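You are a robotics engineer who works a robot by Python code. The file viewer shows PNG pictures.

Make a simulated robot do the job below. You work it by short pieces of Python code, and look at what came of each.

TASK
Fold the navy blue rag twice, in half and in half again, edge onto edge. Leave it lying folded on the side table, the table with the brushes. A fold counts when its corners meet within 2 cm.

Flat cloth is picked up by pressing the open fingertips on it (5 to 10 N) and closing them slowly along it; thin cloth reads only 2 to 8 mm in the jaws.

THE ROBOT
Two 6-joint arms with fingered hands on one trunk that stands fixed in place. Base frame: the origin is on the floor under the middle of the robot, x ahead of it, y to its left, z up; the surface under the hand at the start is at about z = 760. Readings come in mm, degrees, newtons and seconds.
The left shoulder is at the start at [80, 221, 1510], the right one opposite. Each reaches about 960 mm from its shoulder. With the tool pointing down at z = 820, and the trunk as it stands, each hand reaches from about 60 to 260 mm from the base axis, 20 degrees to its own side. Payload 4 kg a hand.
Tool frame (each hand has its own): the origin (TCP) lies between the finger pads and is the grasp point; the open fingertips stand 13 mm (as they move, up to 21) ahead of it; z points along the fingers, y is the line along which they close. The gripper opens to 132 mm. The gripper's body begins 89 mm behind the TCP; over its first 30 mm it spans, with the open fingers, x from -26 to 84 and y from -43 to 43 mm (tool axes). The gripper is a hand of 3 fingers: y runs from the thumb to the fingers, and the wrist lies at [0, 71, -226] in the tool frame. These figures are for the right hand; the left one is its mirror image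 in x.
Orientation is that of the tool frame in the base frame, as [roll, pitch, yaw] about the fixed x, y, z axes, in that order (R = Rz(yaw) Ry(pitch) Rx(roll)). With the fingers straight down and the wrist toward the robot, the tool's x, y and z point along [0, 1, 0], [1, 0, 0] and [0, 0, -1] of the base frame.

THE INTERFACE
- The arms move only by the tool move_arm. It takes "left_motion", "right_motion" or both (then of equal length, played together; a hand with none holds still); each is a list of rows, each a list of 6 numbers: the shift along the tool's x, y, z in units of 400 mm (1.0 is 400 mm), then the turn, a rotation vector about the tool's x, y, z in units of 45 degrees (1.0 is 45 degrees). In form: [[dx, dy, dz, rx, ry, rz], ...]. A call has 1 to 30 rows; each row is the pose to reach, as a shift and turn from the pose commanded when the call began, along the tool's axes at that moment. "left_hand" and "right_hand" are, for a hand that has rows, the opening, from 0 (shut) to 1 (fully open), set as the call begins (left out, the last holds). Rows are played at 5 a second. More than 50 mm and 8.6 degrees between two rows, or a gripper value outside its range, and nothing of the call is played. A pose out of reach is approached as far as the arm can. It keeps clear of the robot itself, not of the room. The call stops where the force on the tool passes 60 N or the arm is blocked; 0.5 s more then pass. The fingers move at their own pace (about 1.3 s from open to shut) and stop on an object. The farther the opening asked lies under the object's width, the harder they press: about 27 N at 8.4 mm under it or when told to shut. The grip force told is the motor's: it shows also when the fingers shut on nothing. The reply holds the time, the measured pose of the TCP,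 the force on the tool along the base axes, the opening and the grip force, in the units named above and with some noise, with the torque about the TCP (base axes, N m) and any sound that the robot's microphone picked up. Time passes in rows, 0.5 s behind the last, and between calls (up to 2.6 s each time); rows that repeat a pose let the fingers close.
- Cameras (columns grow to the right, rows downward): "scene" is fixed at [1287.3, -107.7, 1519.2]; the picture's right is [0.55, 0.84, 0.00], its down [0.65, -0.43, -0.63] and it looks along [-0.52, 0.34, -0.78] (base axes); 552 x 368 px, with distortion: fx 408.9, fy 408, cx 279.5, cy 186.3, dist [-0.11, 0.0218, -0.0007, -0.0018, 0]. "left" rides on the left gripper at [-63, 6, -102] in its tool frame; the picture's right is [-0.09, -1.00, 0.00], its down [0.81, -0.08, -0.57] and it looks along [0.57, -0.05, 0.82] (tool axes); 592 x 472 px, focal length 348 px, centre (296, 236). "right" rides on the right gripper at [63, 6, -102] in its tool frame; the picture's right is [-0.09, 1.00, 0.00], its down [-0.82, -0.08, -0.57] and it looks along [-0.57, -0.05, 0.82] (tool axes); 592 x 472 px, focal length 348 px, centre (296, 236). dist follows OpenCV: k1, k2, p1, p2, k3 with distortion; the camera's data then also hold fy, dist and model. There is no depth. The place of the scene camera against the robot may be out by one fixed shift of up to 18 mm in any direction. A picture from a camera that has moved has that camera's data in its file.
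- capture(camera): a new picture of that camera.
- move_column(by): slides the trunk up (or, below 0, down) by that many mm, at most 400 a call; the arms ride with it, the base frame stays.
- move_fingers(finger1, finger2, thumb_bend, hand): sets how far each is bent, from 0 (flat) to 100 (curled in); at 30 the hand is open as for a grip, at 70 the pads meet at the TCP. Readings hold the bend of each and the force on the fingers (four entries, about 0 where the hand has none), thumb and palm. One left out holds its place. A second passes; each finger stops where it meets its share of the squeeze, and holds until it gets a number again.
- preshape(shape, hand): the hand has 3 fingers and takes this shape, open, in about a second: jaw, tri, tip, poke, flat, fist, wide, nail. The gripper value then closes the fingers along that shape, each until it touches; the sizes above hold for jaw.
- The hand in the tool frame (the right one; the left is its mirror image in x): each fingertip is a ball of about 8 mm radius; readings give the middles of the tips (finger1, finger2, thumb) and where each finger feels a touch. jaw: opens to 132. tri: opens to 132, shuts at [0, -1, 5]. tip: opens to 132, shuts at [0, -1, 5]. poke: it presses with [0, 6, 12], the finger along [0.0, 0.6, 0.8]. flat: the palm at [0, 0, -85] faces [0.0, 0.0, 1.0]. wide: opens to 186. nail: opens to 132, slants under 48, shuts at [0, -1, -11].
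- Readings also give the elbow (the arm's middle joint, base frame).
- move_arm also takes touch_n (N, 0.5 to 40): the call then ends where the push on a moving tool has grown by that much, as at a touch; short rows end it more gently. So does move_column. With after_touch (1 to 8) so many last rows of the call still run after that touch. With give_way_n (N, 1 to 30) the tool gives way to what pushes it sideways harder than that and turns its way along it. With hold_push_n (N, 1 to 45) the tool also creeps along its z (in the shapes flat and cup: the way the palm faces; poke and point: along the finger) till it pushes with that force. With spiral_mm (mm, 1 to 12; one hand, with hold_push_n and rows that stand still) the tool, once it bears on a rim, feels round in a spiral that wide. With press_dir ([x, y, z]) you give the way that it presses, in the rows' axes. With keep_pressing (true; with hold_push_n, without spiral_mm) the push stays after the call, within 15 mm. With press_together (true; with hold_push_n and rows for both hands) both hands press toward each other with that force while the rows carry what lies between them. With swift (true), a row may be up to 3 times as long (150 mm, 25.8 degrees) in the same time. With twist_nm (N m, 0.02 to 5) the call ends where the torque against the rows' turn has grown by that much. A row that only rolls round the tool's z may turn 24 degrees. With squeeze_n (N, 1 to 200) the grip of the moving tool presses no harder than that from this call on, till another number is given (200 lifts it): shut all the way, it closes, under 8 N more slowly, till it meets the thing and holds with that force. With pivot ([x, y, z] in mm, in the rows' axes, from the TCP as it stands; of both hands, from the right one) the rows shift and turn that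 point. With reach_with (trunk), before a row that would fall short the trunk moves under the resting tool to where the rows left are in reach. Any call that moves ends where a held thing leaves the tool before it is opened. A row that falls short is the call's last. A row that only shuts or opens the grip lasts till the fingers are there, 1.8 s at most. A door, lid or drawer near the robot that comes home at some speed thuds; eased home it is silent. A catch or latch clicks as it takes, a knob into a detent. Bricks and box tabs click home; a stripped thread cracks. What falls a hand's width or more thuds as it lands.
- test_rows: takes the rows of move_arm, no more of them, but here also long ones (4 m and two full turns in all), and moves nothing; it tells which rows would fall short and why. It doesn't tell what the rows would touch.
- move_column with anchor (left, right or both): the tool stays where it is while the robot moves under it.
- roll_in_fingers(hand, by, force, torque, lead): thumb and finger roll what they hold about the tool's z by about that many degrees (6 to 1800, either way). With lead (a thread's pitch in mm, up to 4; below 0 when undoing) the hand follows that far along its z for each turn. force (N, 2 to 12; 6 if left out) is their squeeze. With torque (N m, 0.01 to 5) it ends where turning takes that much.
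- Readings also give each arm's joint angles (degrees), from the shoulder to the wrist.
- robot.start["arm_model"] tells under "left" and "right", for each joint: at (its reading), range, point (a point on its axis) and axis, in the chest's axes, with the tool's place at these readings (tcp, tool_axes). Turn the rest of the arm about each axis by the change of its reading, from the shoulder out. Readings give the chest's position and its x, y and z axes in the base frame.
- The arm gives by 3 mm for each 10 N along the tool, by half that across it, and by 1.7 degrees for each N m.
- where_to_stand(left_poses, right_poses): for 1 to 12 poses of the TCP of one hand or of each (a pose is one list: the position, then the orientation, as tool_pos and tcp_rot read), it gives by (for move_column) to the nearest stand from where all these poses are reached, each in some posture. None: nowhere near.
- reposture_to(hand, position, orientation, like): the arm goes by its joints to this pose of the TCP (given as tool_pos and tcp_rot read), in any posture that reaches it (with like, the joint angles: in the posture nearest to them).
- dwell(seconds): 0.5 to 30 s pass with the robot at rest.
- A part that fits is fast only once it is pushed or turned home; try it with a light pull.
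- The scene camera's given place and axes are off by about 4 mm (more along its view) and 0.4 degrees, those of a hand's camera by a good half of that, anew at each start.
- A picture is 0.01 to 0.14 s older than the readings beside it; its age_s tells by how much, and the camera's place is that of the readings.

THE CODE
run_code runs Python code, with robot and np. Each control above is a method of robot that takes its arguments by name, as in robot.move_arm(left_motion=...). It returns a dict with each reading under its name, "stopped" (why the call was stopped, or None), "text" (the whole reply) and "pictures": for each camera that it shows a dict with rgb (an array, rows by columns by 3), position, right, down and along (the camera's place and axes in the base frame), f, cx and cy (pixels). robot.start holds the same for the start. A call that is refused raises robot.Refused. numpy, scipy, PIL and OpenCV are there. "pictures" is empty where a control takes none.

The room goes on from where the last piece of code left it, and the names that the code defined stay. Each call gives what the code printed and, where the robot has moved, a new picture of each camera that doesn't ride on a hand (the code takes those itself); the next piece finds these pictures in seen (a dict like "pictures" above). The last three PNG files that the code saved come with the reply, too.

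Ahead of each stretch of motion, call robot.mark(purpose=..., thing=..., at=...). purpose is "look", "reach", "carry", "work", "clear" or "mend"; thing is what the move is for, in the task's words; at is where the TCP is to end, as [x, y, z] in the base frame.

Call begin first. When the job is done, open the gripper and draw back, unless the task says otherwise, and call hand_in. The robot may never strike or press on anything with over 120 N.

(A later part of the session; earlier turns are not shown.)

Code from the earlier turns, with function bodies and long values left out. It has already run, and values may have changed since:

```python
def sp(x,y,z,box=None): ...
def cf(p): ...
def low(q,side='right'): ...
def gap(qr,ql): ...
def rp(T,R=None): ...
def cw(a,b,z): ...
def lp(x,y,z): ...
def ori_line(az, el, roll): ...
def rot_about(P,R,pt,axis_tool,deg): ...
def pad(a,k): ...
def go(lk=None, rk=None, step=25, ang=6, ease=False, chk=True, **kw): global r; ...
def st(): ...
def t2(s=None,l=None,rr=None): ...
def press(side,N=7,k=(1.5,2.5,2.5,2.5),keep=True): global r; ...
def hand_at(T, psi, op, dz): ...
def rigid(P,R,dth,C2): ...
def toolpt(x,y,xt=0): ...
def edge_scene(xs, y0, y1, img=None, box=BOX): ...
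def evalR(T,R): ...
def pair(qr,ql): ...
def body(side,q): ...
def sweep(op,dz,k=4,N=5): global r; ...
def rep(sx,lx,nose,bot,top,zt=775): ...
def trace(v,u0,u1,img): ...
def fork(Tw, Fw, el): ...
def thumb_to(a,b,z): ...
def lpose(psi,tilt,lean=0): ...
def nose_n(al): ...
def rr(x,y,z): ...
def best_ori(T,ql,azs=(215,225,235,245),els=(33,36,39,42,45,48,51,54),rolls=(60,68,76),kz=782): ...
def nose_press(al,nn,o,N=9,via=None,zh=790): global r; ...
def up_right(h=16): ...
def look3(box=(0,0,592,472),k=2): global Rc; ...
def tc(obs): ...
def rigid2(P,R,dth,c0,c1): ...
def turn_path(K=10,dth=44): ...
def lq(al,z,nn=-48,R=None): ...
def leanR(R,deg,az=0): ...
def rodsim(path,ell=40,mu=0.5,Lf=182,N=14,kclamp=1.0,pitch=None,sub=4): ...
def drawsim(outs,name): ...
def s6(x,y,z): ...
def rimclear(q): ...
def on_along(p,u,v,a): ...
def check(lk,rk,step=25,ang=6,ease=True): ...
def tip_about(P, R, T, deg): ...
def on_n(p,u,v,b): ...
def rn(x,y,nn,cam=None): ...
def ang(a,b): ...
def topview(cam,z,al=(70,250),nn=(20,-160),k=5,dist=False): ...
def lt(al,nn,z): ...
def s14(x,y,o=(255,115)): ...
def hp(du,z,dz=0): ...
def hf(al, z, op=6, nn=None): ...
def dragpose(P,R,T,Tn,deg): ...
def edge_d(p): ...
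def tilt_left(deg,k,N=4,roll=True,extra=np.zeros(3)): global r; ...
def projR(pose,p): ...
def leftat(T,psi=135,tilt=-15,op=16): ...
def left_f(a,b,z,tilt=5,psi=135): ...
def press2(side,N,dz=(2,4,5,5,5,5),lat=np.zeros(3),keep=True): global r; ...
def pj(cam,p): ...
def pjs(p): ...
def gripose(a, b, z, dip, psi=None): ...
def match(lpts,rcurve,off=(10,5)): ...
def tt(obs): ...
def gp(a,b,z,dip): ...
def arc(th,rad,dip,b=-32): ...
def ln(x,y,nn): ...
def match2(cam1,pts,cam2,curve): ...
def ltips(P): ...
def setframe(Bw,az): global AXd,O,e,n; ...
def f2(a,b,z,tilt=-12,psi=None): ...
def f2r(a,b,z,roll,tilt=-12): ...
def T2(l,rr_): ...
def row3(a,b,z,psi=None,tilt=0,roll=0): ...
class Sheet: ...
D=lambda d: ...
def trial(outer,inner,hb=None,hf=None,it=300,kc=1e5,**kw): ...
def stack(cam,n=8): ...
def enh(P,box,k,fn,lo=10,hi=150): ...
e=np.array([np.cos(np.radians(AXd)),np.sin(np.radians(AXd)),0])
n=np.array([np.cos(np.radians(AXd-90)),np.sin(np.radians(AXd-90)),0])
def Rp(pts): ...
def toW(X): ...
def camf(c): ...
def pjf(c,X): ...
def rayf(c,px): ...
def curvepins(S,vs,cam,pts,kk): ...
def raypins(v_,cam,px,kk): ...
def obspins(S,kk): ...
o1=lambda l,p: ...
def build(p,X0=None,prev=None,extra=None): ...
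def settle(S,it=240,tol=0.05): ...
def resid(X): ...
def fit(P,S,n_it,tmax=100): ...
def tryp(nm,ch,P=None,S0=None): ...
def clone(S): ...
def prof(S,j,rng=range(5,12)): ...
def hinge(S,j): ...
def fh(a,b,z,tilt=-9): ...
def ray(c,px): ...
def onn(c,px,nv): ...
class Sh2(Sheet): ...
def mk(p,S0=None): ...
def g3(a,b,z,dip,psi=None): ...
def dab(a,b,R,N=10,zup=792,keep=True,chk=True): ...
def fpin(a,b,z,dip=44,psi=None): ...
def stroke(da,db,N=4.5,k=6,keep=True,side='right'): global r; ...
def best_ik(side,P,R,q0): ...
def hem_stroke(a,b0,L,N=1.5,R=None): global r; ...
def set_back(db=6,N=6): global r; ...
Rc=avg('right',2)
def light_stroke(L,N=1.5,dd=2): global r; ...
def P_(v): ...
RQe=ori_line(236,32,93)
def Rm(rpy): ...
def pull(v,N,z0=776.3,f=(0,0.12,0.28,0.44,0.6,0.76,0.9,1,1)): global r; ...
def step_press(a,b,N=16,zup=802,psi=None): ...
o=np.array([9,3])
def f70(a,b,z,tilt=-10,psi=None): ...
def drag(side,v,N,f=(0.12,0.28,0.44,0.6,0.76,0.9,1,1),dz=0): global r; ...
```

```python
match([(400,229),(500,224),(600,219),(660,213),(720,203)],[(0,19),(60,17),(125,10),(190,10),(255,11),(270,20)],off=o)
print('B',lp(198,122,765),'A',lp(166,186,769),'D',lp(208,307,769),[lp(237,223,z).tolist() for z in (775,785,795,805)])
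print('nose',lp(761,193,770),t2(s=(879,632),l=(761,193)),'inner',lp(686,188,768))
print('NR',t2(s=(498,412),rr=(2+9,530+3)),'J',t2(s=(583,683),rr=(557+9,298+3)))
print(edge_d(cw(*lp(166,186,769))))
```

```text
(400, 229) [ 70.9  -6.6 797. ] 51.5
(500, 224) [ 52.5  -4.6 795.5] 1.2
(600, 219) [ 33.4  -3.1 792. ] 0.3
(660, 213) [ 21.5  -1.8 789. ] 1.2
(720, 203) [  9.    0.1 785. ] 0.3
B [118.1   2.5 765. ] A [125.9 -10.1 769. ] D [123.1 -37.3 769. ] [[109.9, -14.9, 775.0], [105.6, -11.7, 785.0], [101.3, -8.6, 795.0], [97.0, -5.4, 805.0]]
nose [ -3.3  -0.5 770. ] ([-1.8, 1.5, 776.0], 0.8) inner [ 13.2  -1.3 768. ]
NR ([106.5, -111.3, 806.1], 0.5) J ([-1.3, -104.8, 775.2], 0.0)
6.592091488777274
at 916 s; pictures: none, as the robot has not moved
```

```python
robot.mark(purpose='clear',thing='navy blue rag',at=rp(cw(92,-140,795),RQe)[0].round().tolist())
go([f70(38,-45,832,-2),f70(36,-62,840,-2)],[rp(cw(83,-94,785),RQe),rp(cw(86,-106,787),RQe),rp(cw(90,-124,787),RQe),rp(cw(94,-140,794),RQe)],step=10,chk=False)
look3()
```

```text
t 918.0 None L [[35.2, -49.7, 840.2], [34.7, -72.9, 840.0], [-21.3, -61.6, 842.8]] [0.6, 0.5, 0.0] R thumb [92.2, -141.3, 790.2] [0.8, -0.1, -0.2]
at 918 s; pictures: scene, b.png, c.png, a.png
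```

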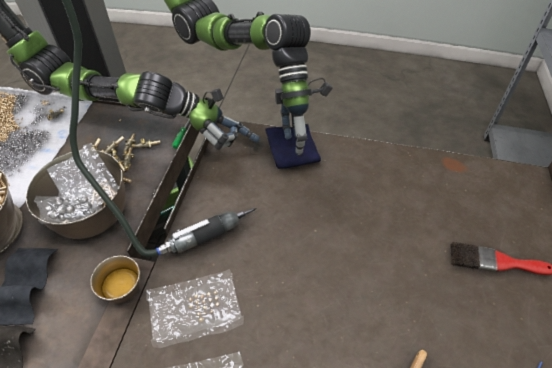

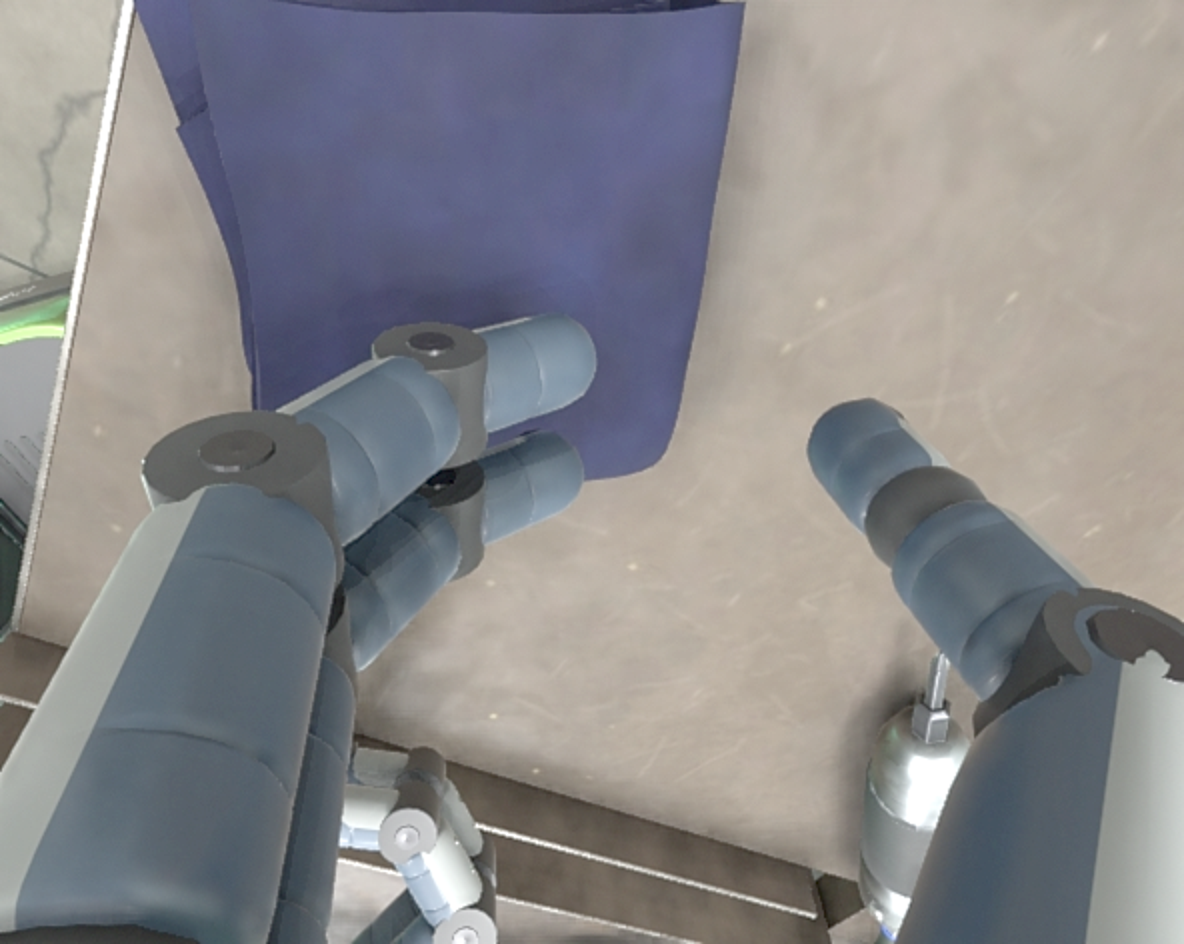

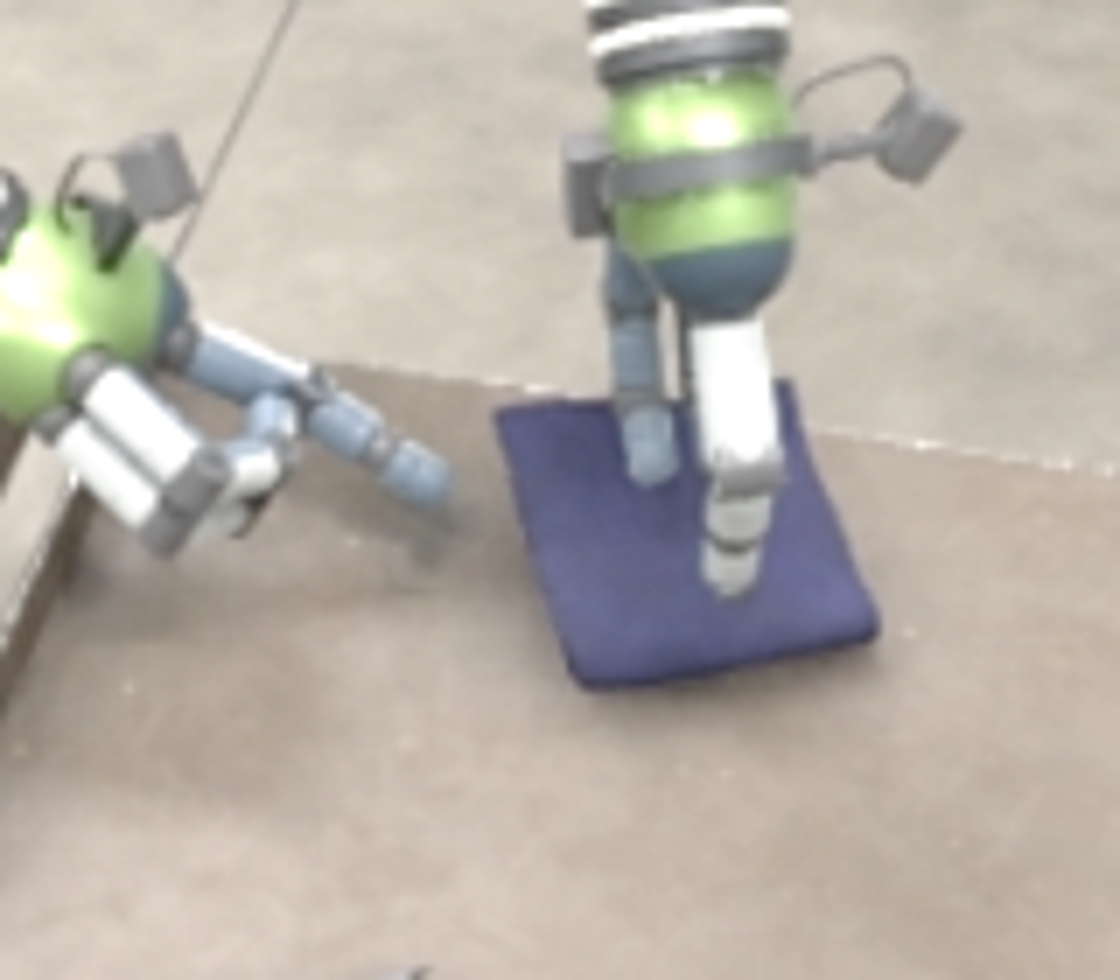

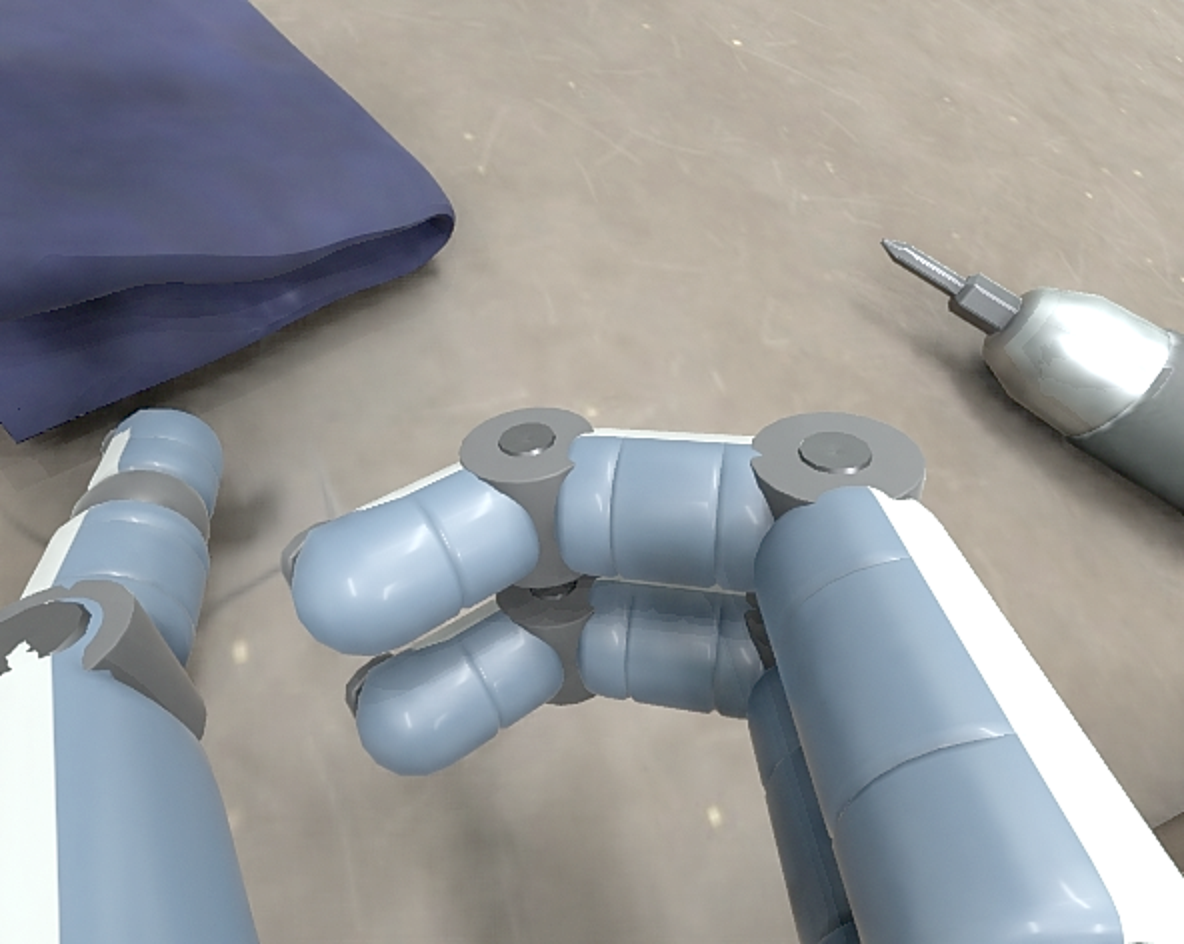

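```python
print('C',t2(s=(791,380),l=(190,-6)),[cf(sp(791,380,z)).tolist() for z in (795,800,805)])
print('D',lp(177,128,769),'NL',rr(17+9,442+3,763))
match([(650,468),(620,476),(590,479)],[(0,320),(100,296),(170,283),(260,283),(330,258),(400,228),(445,213)],off=o)
for p in [(0,320),(100,296),(170,283),(260,283),(330,258),(400,228),(445,213)]:
    print(p,onn(Rc,(p[0]+9,p[1]+3),-109))
print('top');
for p in [(60,257),(160,255),(260,256),(330,243),(400,222)]:
    print(p,onn(Rc,(p[0]+9,p[1]+3),-110))
```

```text
C ([95.3, -4.6, 810.6], 0.5) [[111.2, 1.3, 795.0], [106.0, -0.5, 800.0], [100.8, -2.3, 805.0]]
D [122.7 -33.3 769. ] NL [ 113.  -103.3  763. ]
(650, 468) [   4.5 -108.6  784. ] 5.4
(620, 476) [  13.  -110.3  786.5] 1.0
(590, 479) [  21.5 -110.9  788. ] 0.5
(0, 320) [ 102.6 -109.   802.3]
(100, 296) [  87.3 -109.   799.4]
(170, 283) [  75.2 -109.   796.2]
(260, 283) [  57.7 -109.   786.5]
(330, 258) [  40.3 -109.   785.3]
(400, 228) [  20.6 -109.   785.6]
(445, 213) [   6.5 -109.   784.4]
top
(60, 257) [  90.2 -110.   811.7]
(160, 255) [  75.4 -110.   804.7]
(260, 256) [  57.  -110.   795.2]
(330, 243) [  40.6 -110.   791.1]
(400, 222) [  21.4 -110.   788.8]
at 918 s; pictures: none, as the robot has not moved
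```

```python
RV=ori_line(250,32,93)
lk=[gripose(122,-28,852,60)]
rk=[rp(cw(100,-132,822),RV)]
robot.mark(purpose='reach',thing='navy blue rag',at=lk[0][0].round().tolist())
go(lk,rk,step=25,ease=True,left_hand=0.3)
look3()
```

```text
rows 7 err 0.0 gap 65.0 hose 87.0 low 854.0
t 920.0 None L [[147.4, -18.5, 836.7], [146.9, -42.0, 837.4], [98.4, -30.2, 866.5]] [0.1, 0.3, -1.1] R thumb [99.8, -132.6, 823.1] [-0.4, -0.3, 0.2]
at 920 s; pictures: scene, b.png, c.png, a.png
```

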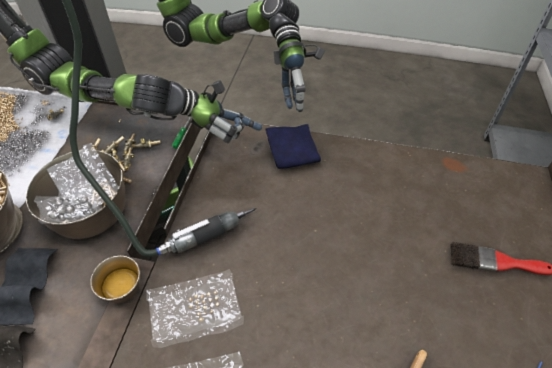

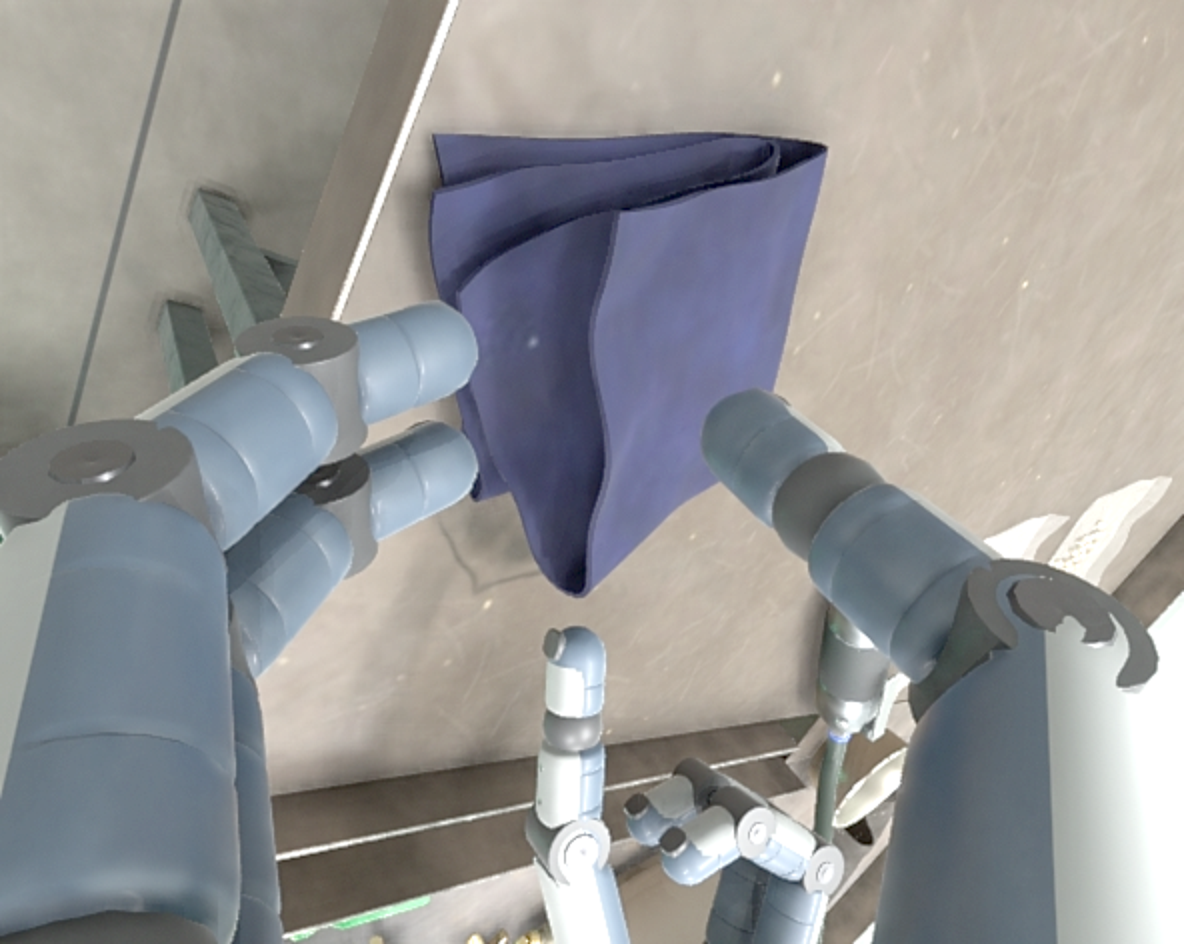

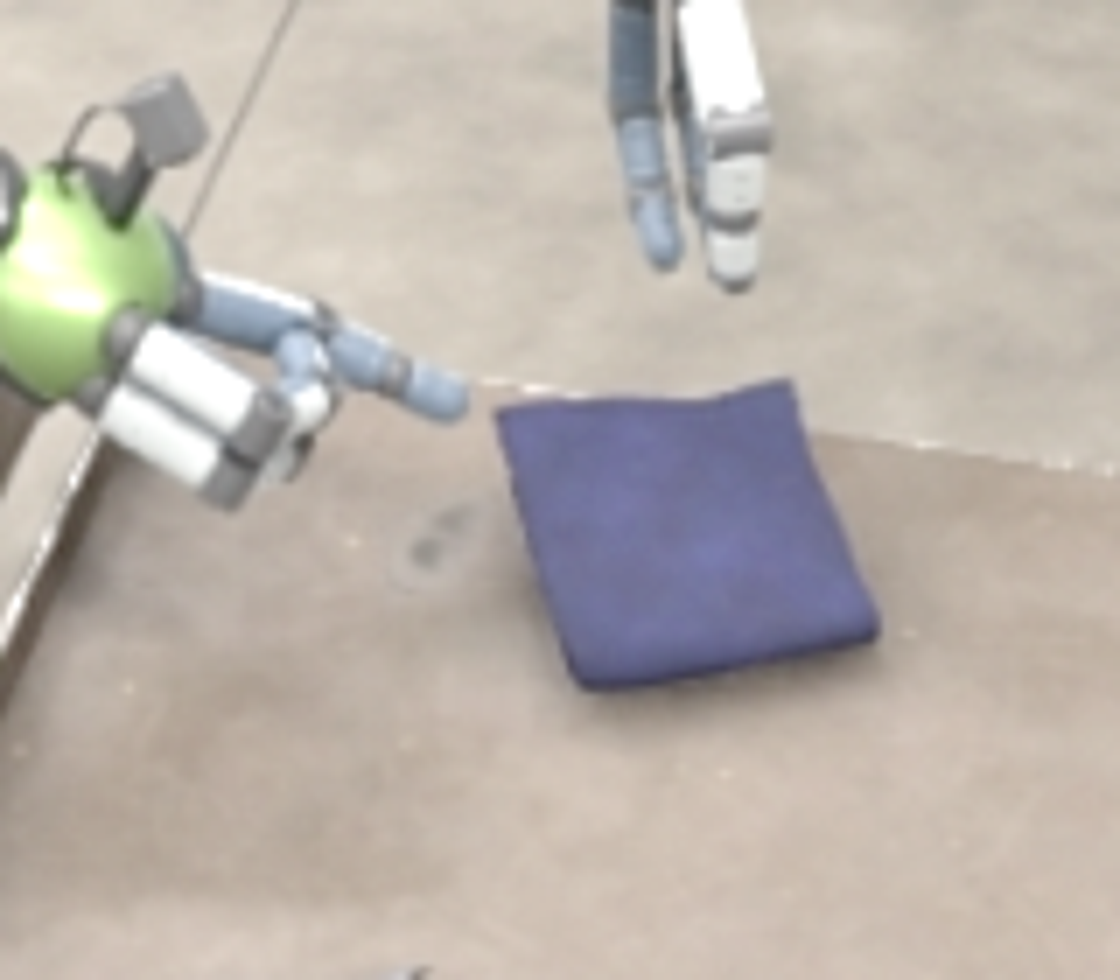

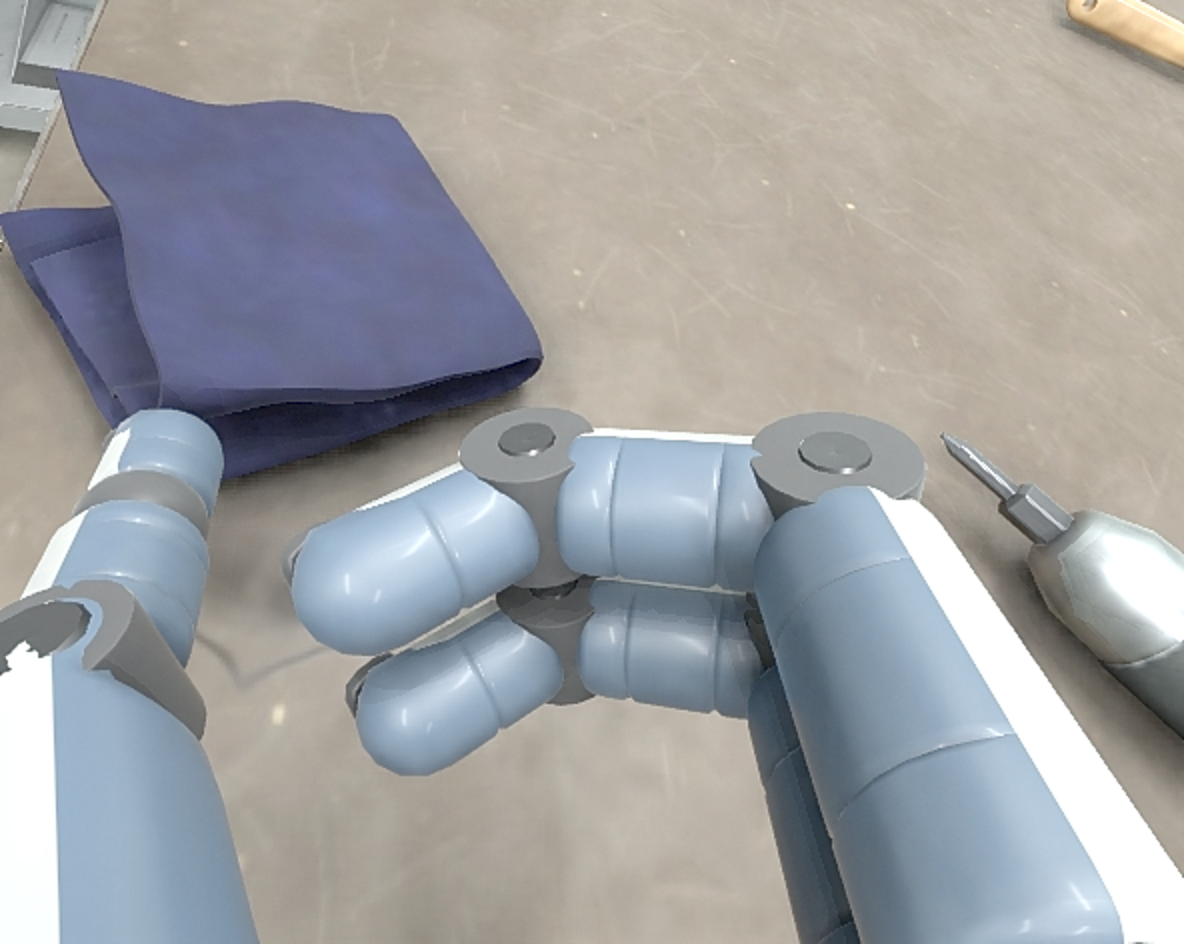

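```python
print('A',T2((434,192),(0,215)),'D',T2((460,291),(32,263)),'C',T2((620,211),(57,70)))
print('B',lp(434,134,765),'NL',lp(476,500,764),'NR',t2(s=(497,412),l=(582,596)))
print('C end edge'); match([(610,255),(596,310),(594,360),(602,420),(606,460),(598,530),(590,570)],[(57,70),(75,130),(100,185),(118,220),(128,280),(145,335),(160,380),(160,410)],off=o)
print('C free edge'); match([(650,208),(700,195),(750,183),(790,170),(822,152)],[(57,70),(120,80),(190,100),(235,105),(295,100),(350,112),(395,117)],off=o)
print('D end edge'); match([(468,340),(480,410),(505,480),(525,540)],[(32,263),(55,305),(85,355),(110,390),(135,420)],off=o)
print('hem'); match([(620,568),(660,527),(700,493)],[(165,410),(220,414),(270,404),(340,402),(400,388),(470,370),(535,355)],off=o)
```

```text
A ([124.5, -9.1, 774.7], [0.3, 0.3]) D ([120.0, -32.7, 778.3], [0.1, 0.1]) C ([96.7, -4.8, 812.2], [0.0, 0.0])
B [120.9   1.5 765. ] NL [ 110.1 -113.2  764. ] NR ([97.4, -114.2, 816.7], 1.4)
C end edge
(610, 255) [ 97.2 -14.6 811. ] 0.2
(596, 310) [ 97.5 -28.8 808. ] 0.4
(594, 360) [ 96.9 -41.7 808.5] 0.8
(602, 420) [ 96.2 -56.2 814. ] 0.5
(606, 460) [ 95.8 -66.4 817.5] 0.3
(598, 530) [ 98.  -86.7 821. ] 0.6
(590, 570) [  98.7 -101.7  820.5] 0.4
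C free edge
(650, 208) [ 86.9  -5.3 809.5] 0.8
(700, 195) [ 65.8  -5.6 800.5] 0.2
(750, 183) [ 46.9  -4.2 797. ] 0.6
(790, 170) [ 28.5  -2.6 792. ] 0.4
(822, 152) [  9.5   0.3 784.5] 0.2
D end edge
(468, 340) [118.  -46.7 778. ] 0.2
(480, 410) [114.5 -69.1 778. ] 0.2
(505, 480) [110.7 -88.5 788. ] 0.2
(525, 540) [ 108.2 -105.   798. ] 5.8
hem
(620, 568) [  79.5 -117.8  809.5] 0.5
(660, 527) [  57.2 -115.7  799.5] 0.4
(700, 493) [  35.2 -112.4  792.5] 0.4
at 920 s; pictures: none, as the robot has not moved
```

```python
lk=[fpin(138,-34,815,50),fpin(124,-34,797,46),fpin(112,-34,793,44)]
rk=[rp(cw(96,-118,838),RQe),rp(cw(88,-86,836),RQe)]
_=check(lk,rk,step=18)
robot.mark(purpose='reach',thing='navy blue rag',at=lk[-1][0].round().tolist())
go(lk,rk,step=18,ease=True,left_hand=0.36)
look3()
```

```text
[125.0, -31.0, 854.0] [101.0, -131.0, 826.0] 0.0 0.0 (81, 'thumb') low 870 rim 77 hose 91 kn 848
[123.0, -32.0, 850.0] [101.0, -128.0, 832.0] 0.0 0.0 (75, 'thumb') low 867 rim 82 hose 101 kn 853
[119.0, -34.0, 843.0] [99.0, -123.0, 837.0] 0.0 0.0 (69, 'thumb') low 865 rim 88 hose 114 kn 858
[114.0, -34.0, 834.0] [96.0, -117.0, 838.0] 0.0 0.0 (65, 'thumb') low 865 rim 91 hose 126 kn 859
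[106.0, -34.0, 824.0] [94.0, -106.0, 838.0] 0.0 0.0 (54, 'thumb') low 872 rim 95 hose 131 kn 859
[98.0, -34.0, 820.0] [90.0, -93.0, 837.0] 0.0 0.0 (42, 'thumb') low 880 rim 101 hose 135 kn 858
[94.0, -34.0, 820.0] [88.0, -86.0, 836.0] 0.0 0.0 (36, 'thumb') low 885 rim 104 hose 136 kn 857
rows 7 err 0.0 gap 36.0 hose 91.0 low 865.0
t 922.0 None L [[112.1, -21.5, 794.2], [112.7, -45.5, 794.0], [69.3, -33.2, 841.4]] [0.3, 0.1, 0.3] R thumb [88.9, -87.0, 833.9] [-1.2, 0.0, -0.6]
at 922 s; pictures: scene, b.png, c.png, a.png
```

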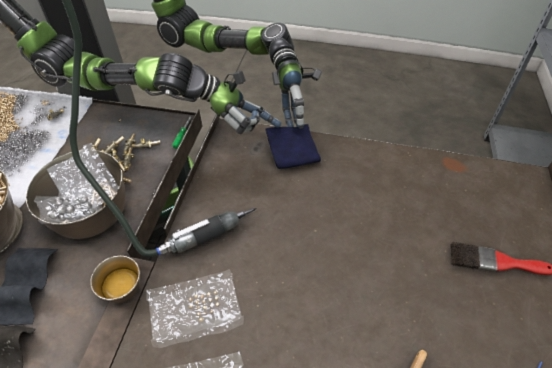

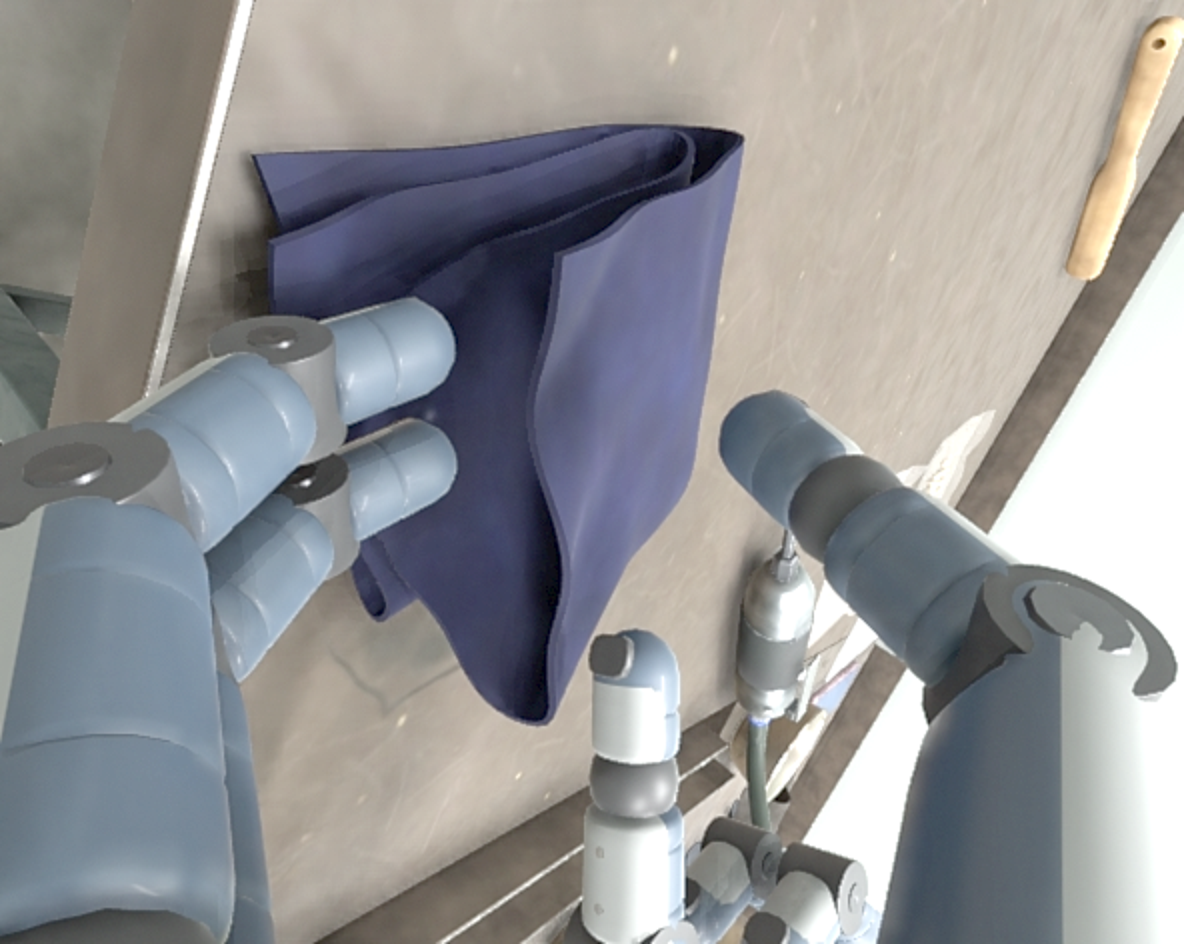

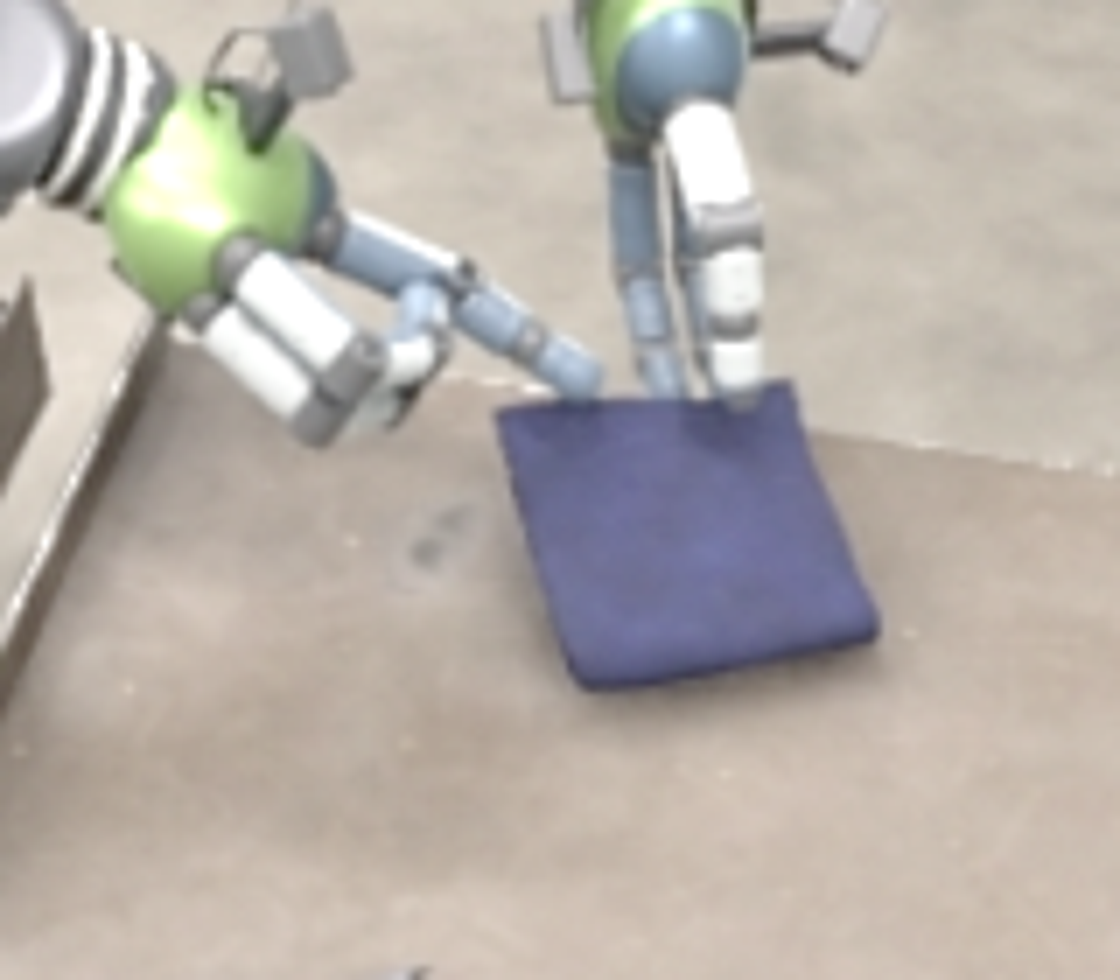

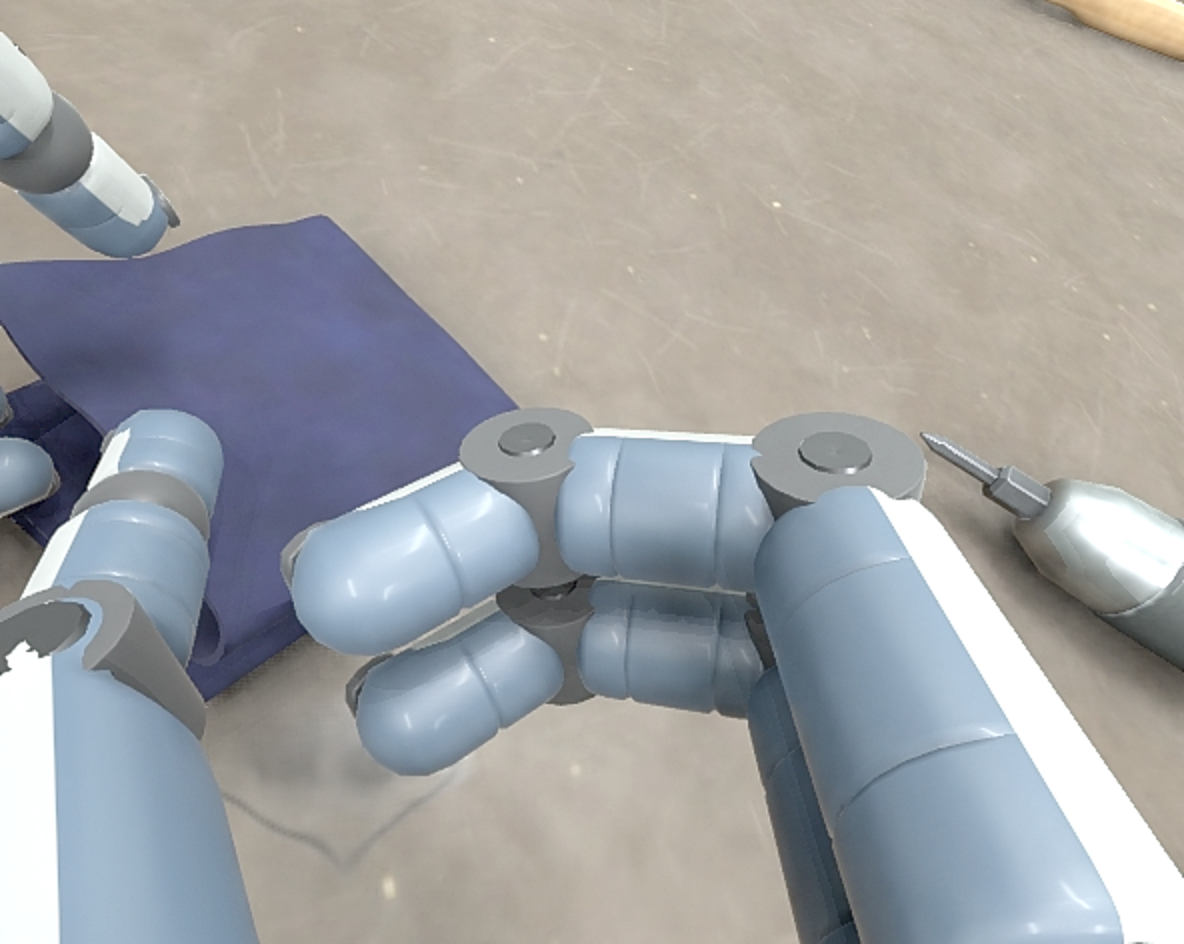

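```python
robot.mark(purpose='work',thing='navy blue rag',at=rp(cw(95,-82,779),RQe)[0].round().tolist())
go(None,[rp(cw(89,-86,822),RQe),rp(cw(93,-84,802),RQe),rp(cw(95,-82,783),RQe)],step=10)
look3()
```

```text
rows 6 err 0.0 gap 21.0 hose 140.0 low 883.0
t 923.7 None L [[111.9, -21.1, 793.9], [112.6, -45.1, 793.7], [69.1, -32.8, 841.1]] [-0.1, -0.6, 0.5] R thumb [92.5, -82.5, 785.3] [-0.4, -1.0, -0.6]
at 924 s; pictures: scene, b.png, c.png, a.png
```

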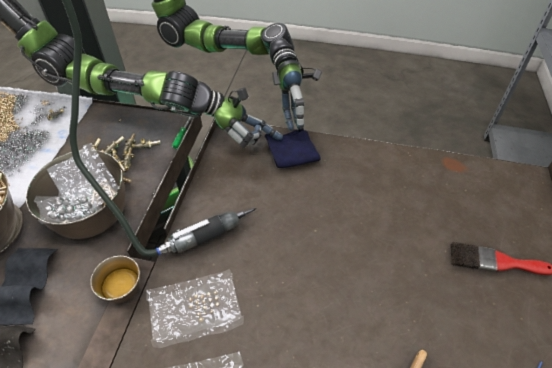

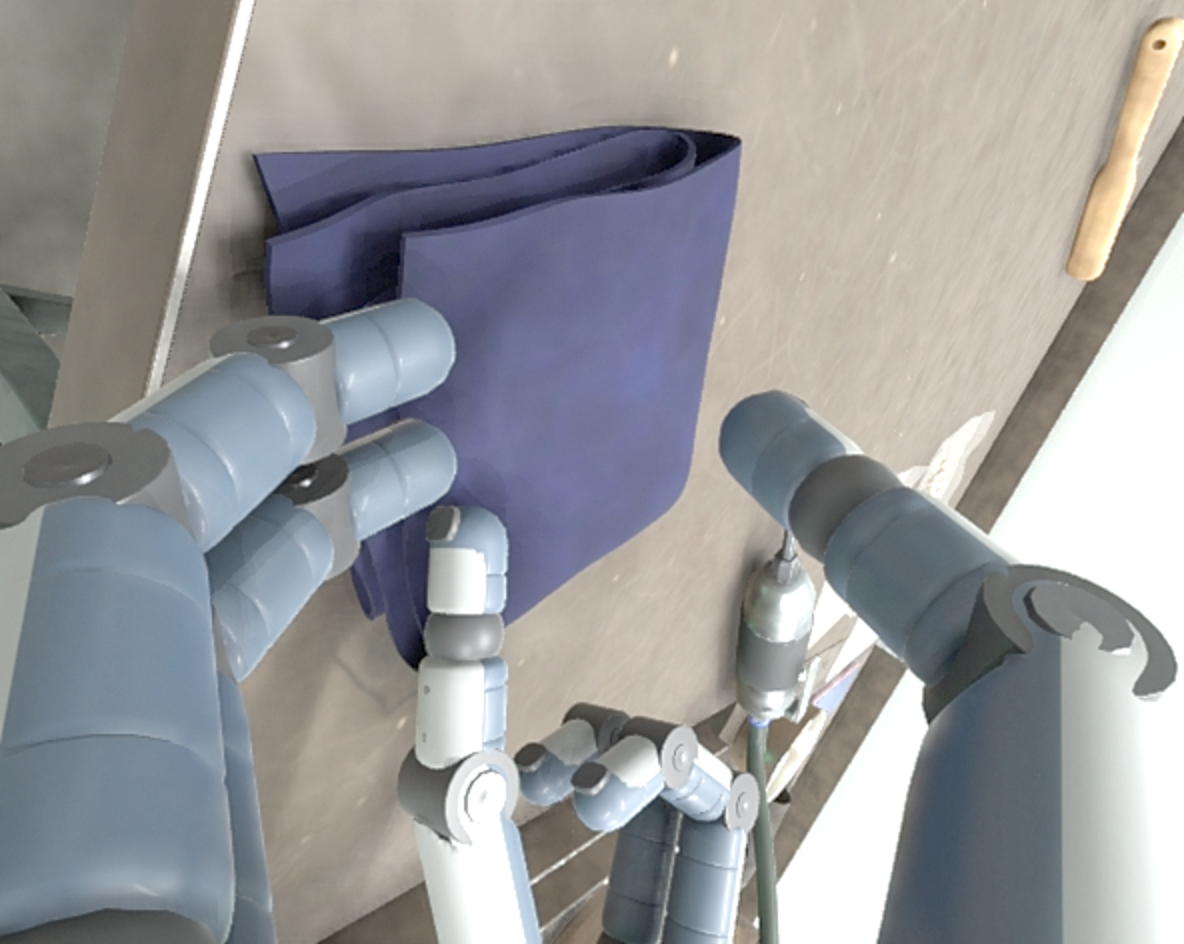

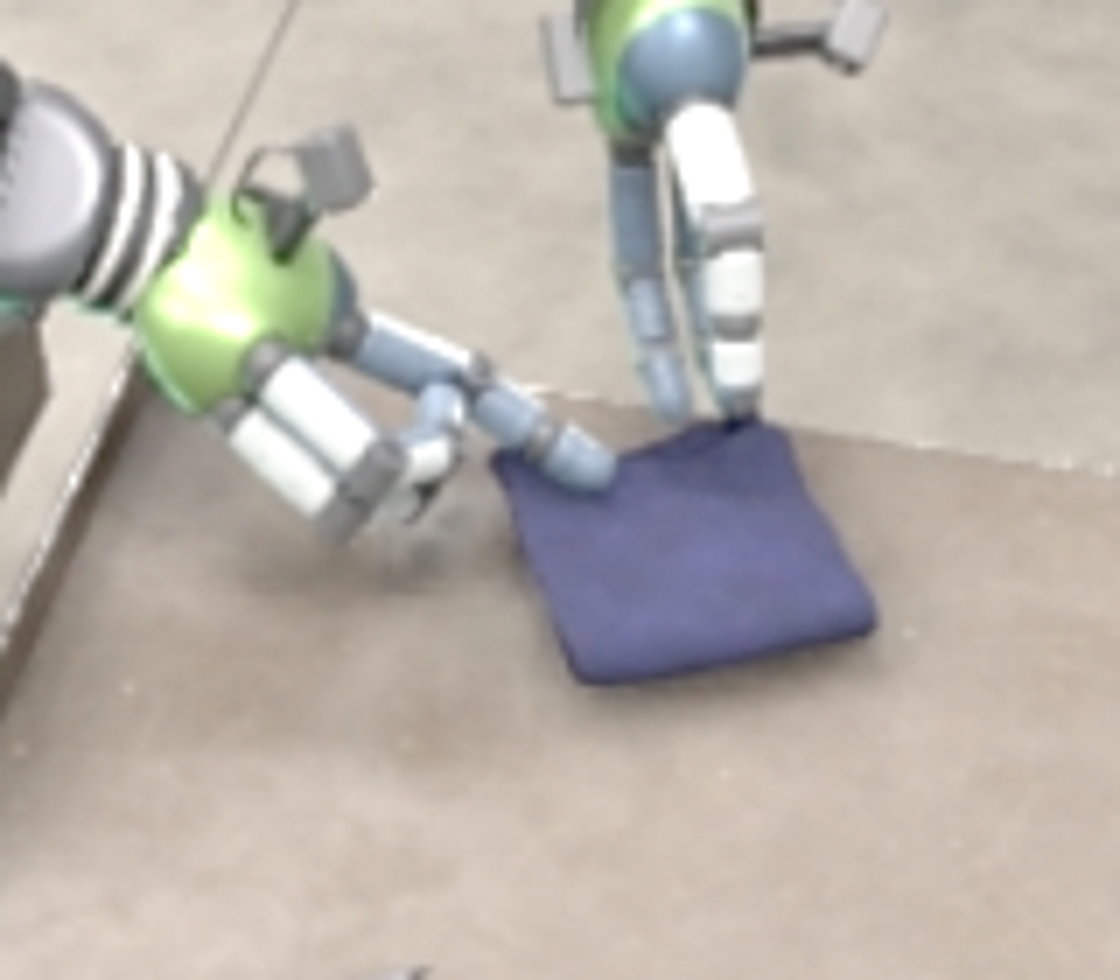

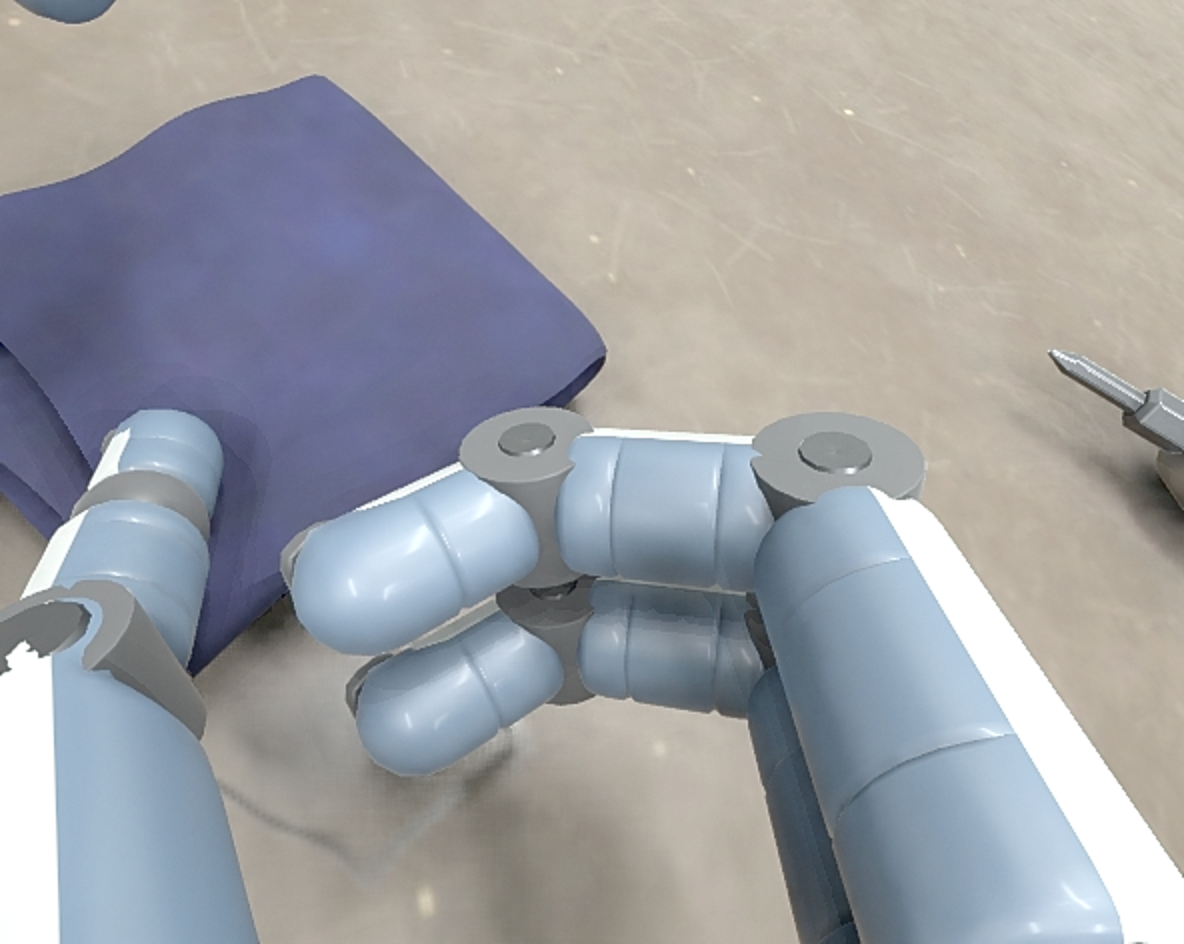

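```python
print('C',[lp(403,236,z).tolist() for z in (780,785,790)])
print('C end',[rr(x+9,y+3,z).tolist() for x,y,z in ((0,340,783),(45,400,780),(85,470,777))])
print('D end',[rr(x+9,y+3,772).tolist() for x,y in ((0,378),(40,430),(78,492))])
print('A end',[rr(x+9,y+3,768).tolist() for x,y in ((0,465),(55,530))])
print('D free',lp(345,312,774),lp(398,298,776))
print('NR',[lp(415,665,z).tolist() for z in (775,780,785)])
P=stack('left',8); enh(P,(110,90,290,350),4,'b.png',20,150)
P=stack('right',8); enh(P,(0,130,130,290),6,'a.png',10,130)
```

```text
C [[104.3, -9.4, 780.0], [107.5, -7.6, 785.0], [110.6, -5.8, 790.0]]
C end [[104.3, -40.9, 783.0], [104.1, -54.7, 780.0], [105.6, -70.0, 777.0]]
D end [[108.2, -39.3, 772.0], [107.8, -54.2, 772.0], [108.7, -70.2, 772.0]]
A end [[116.7, -54.7, 768.0], [115.5, -72.7, 768.0]]
D free [113.6 -23.3 774. ] [103.7 -22.1 776. ]
NR [[106.3, -125.6, 775.0], [109.2, -118.6, 780.0], [112.2, -111.7, 785.0]]
at 924 s; pictures: b.png, a.png
```

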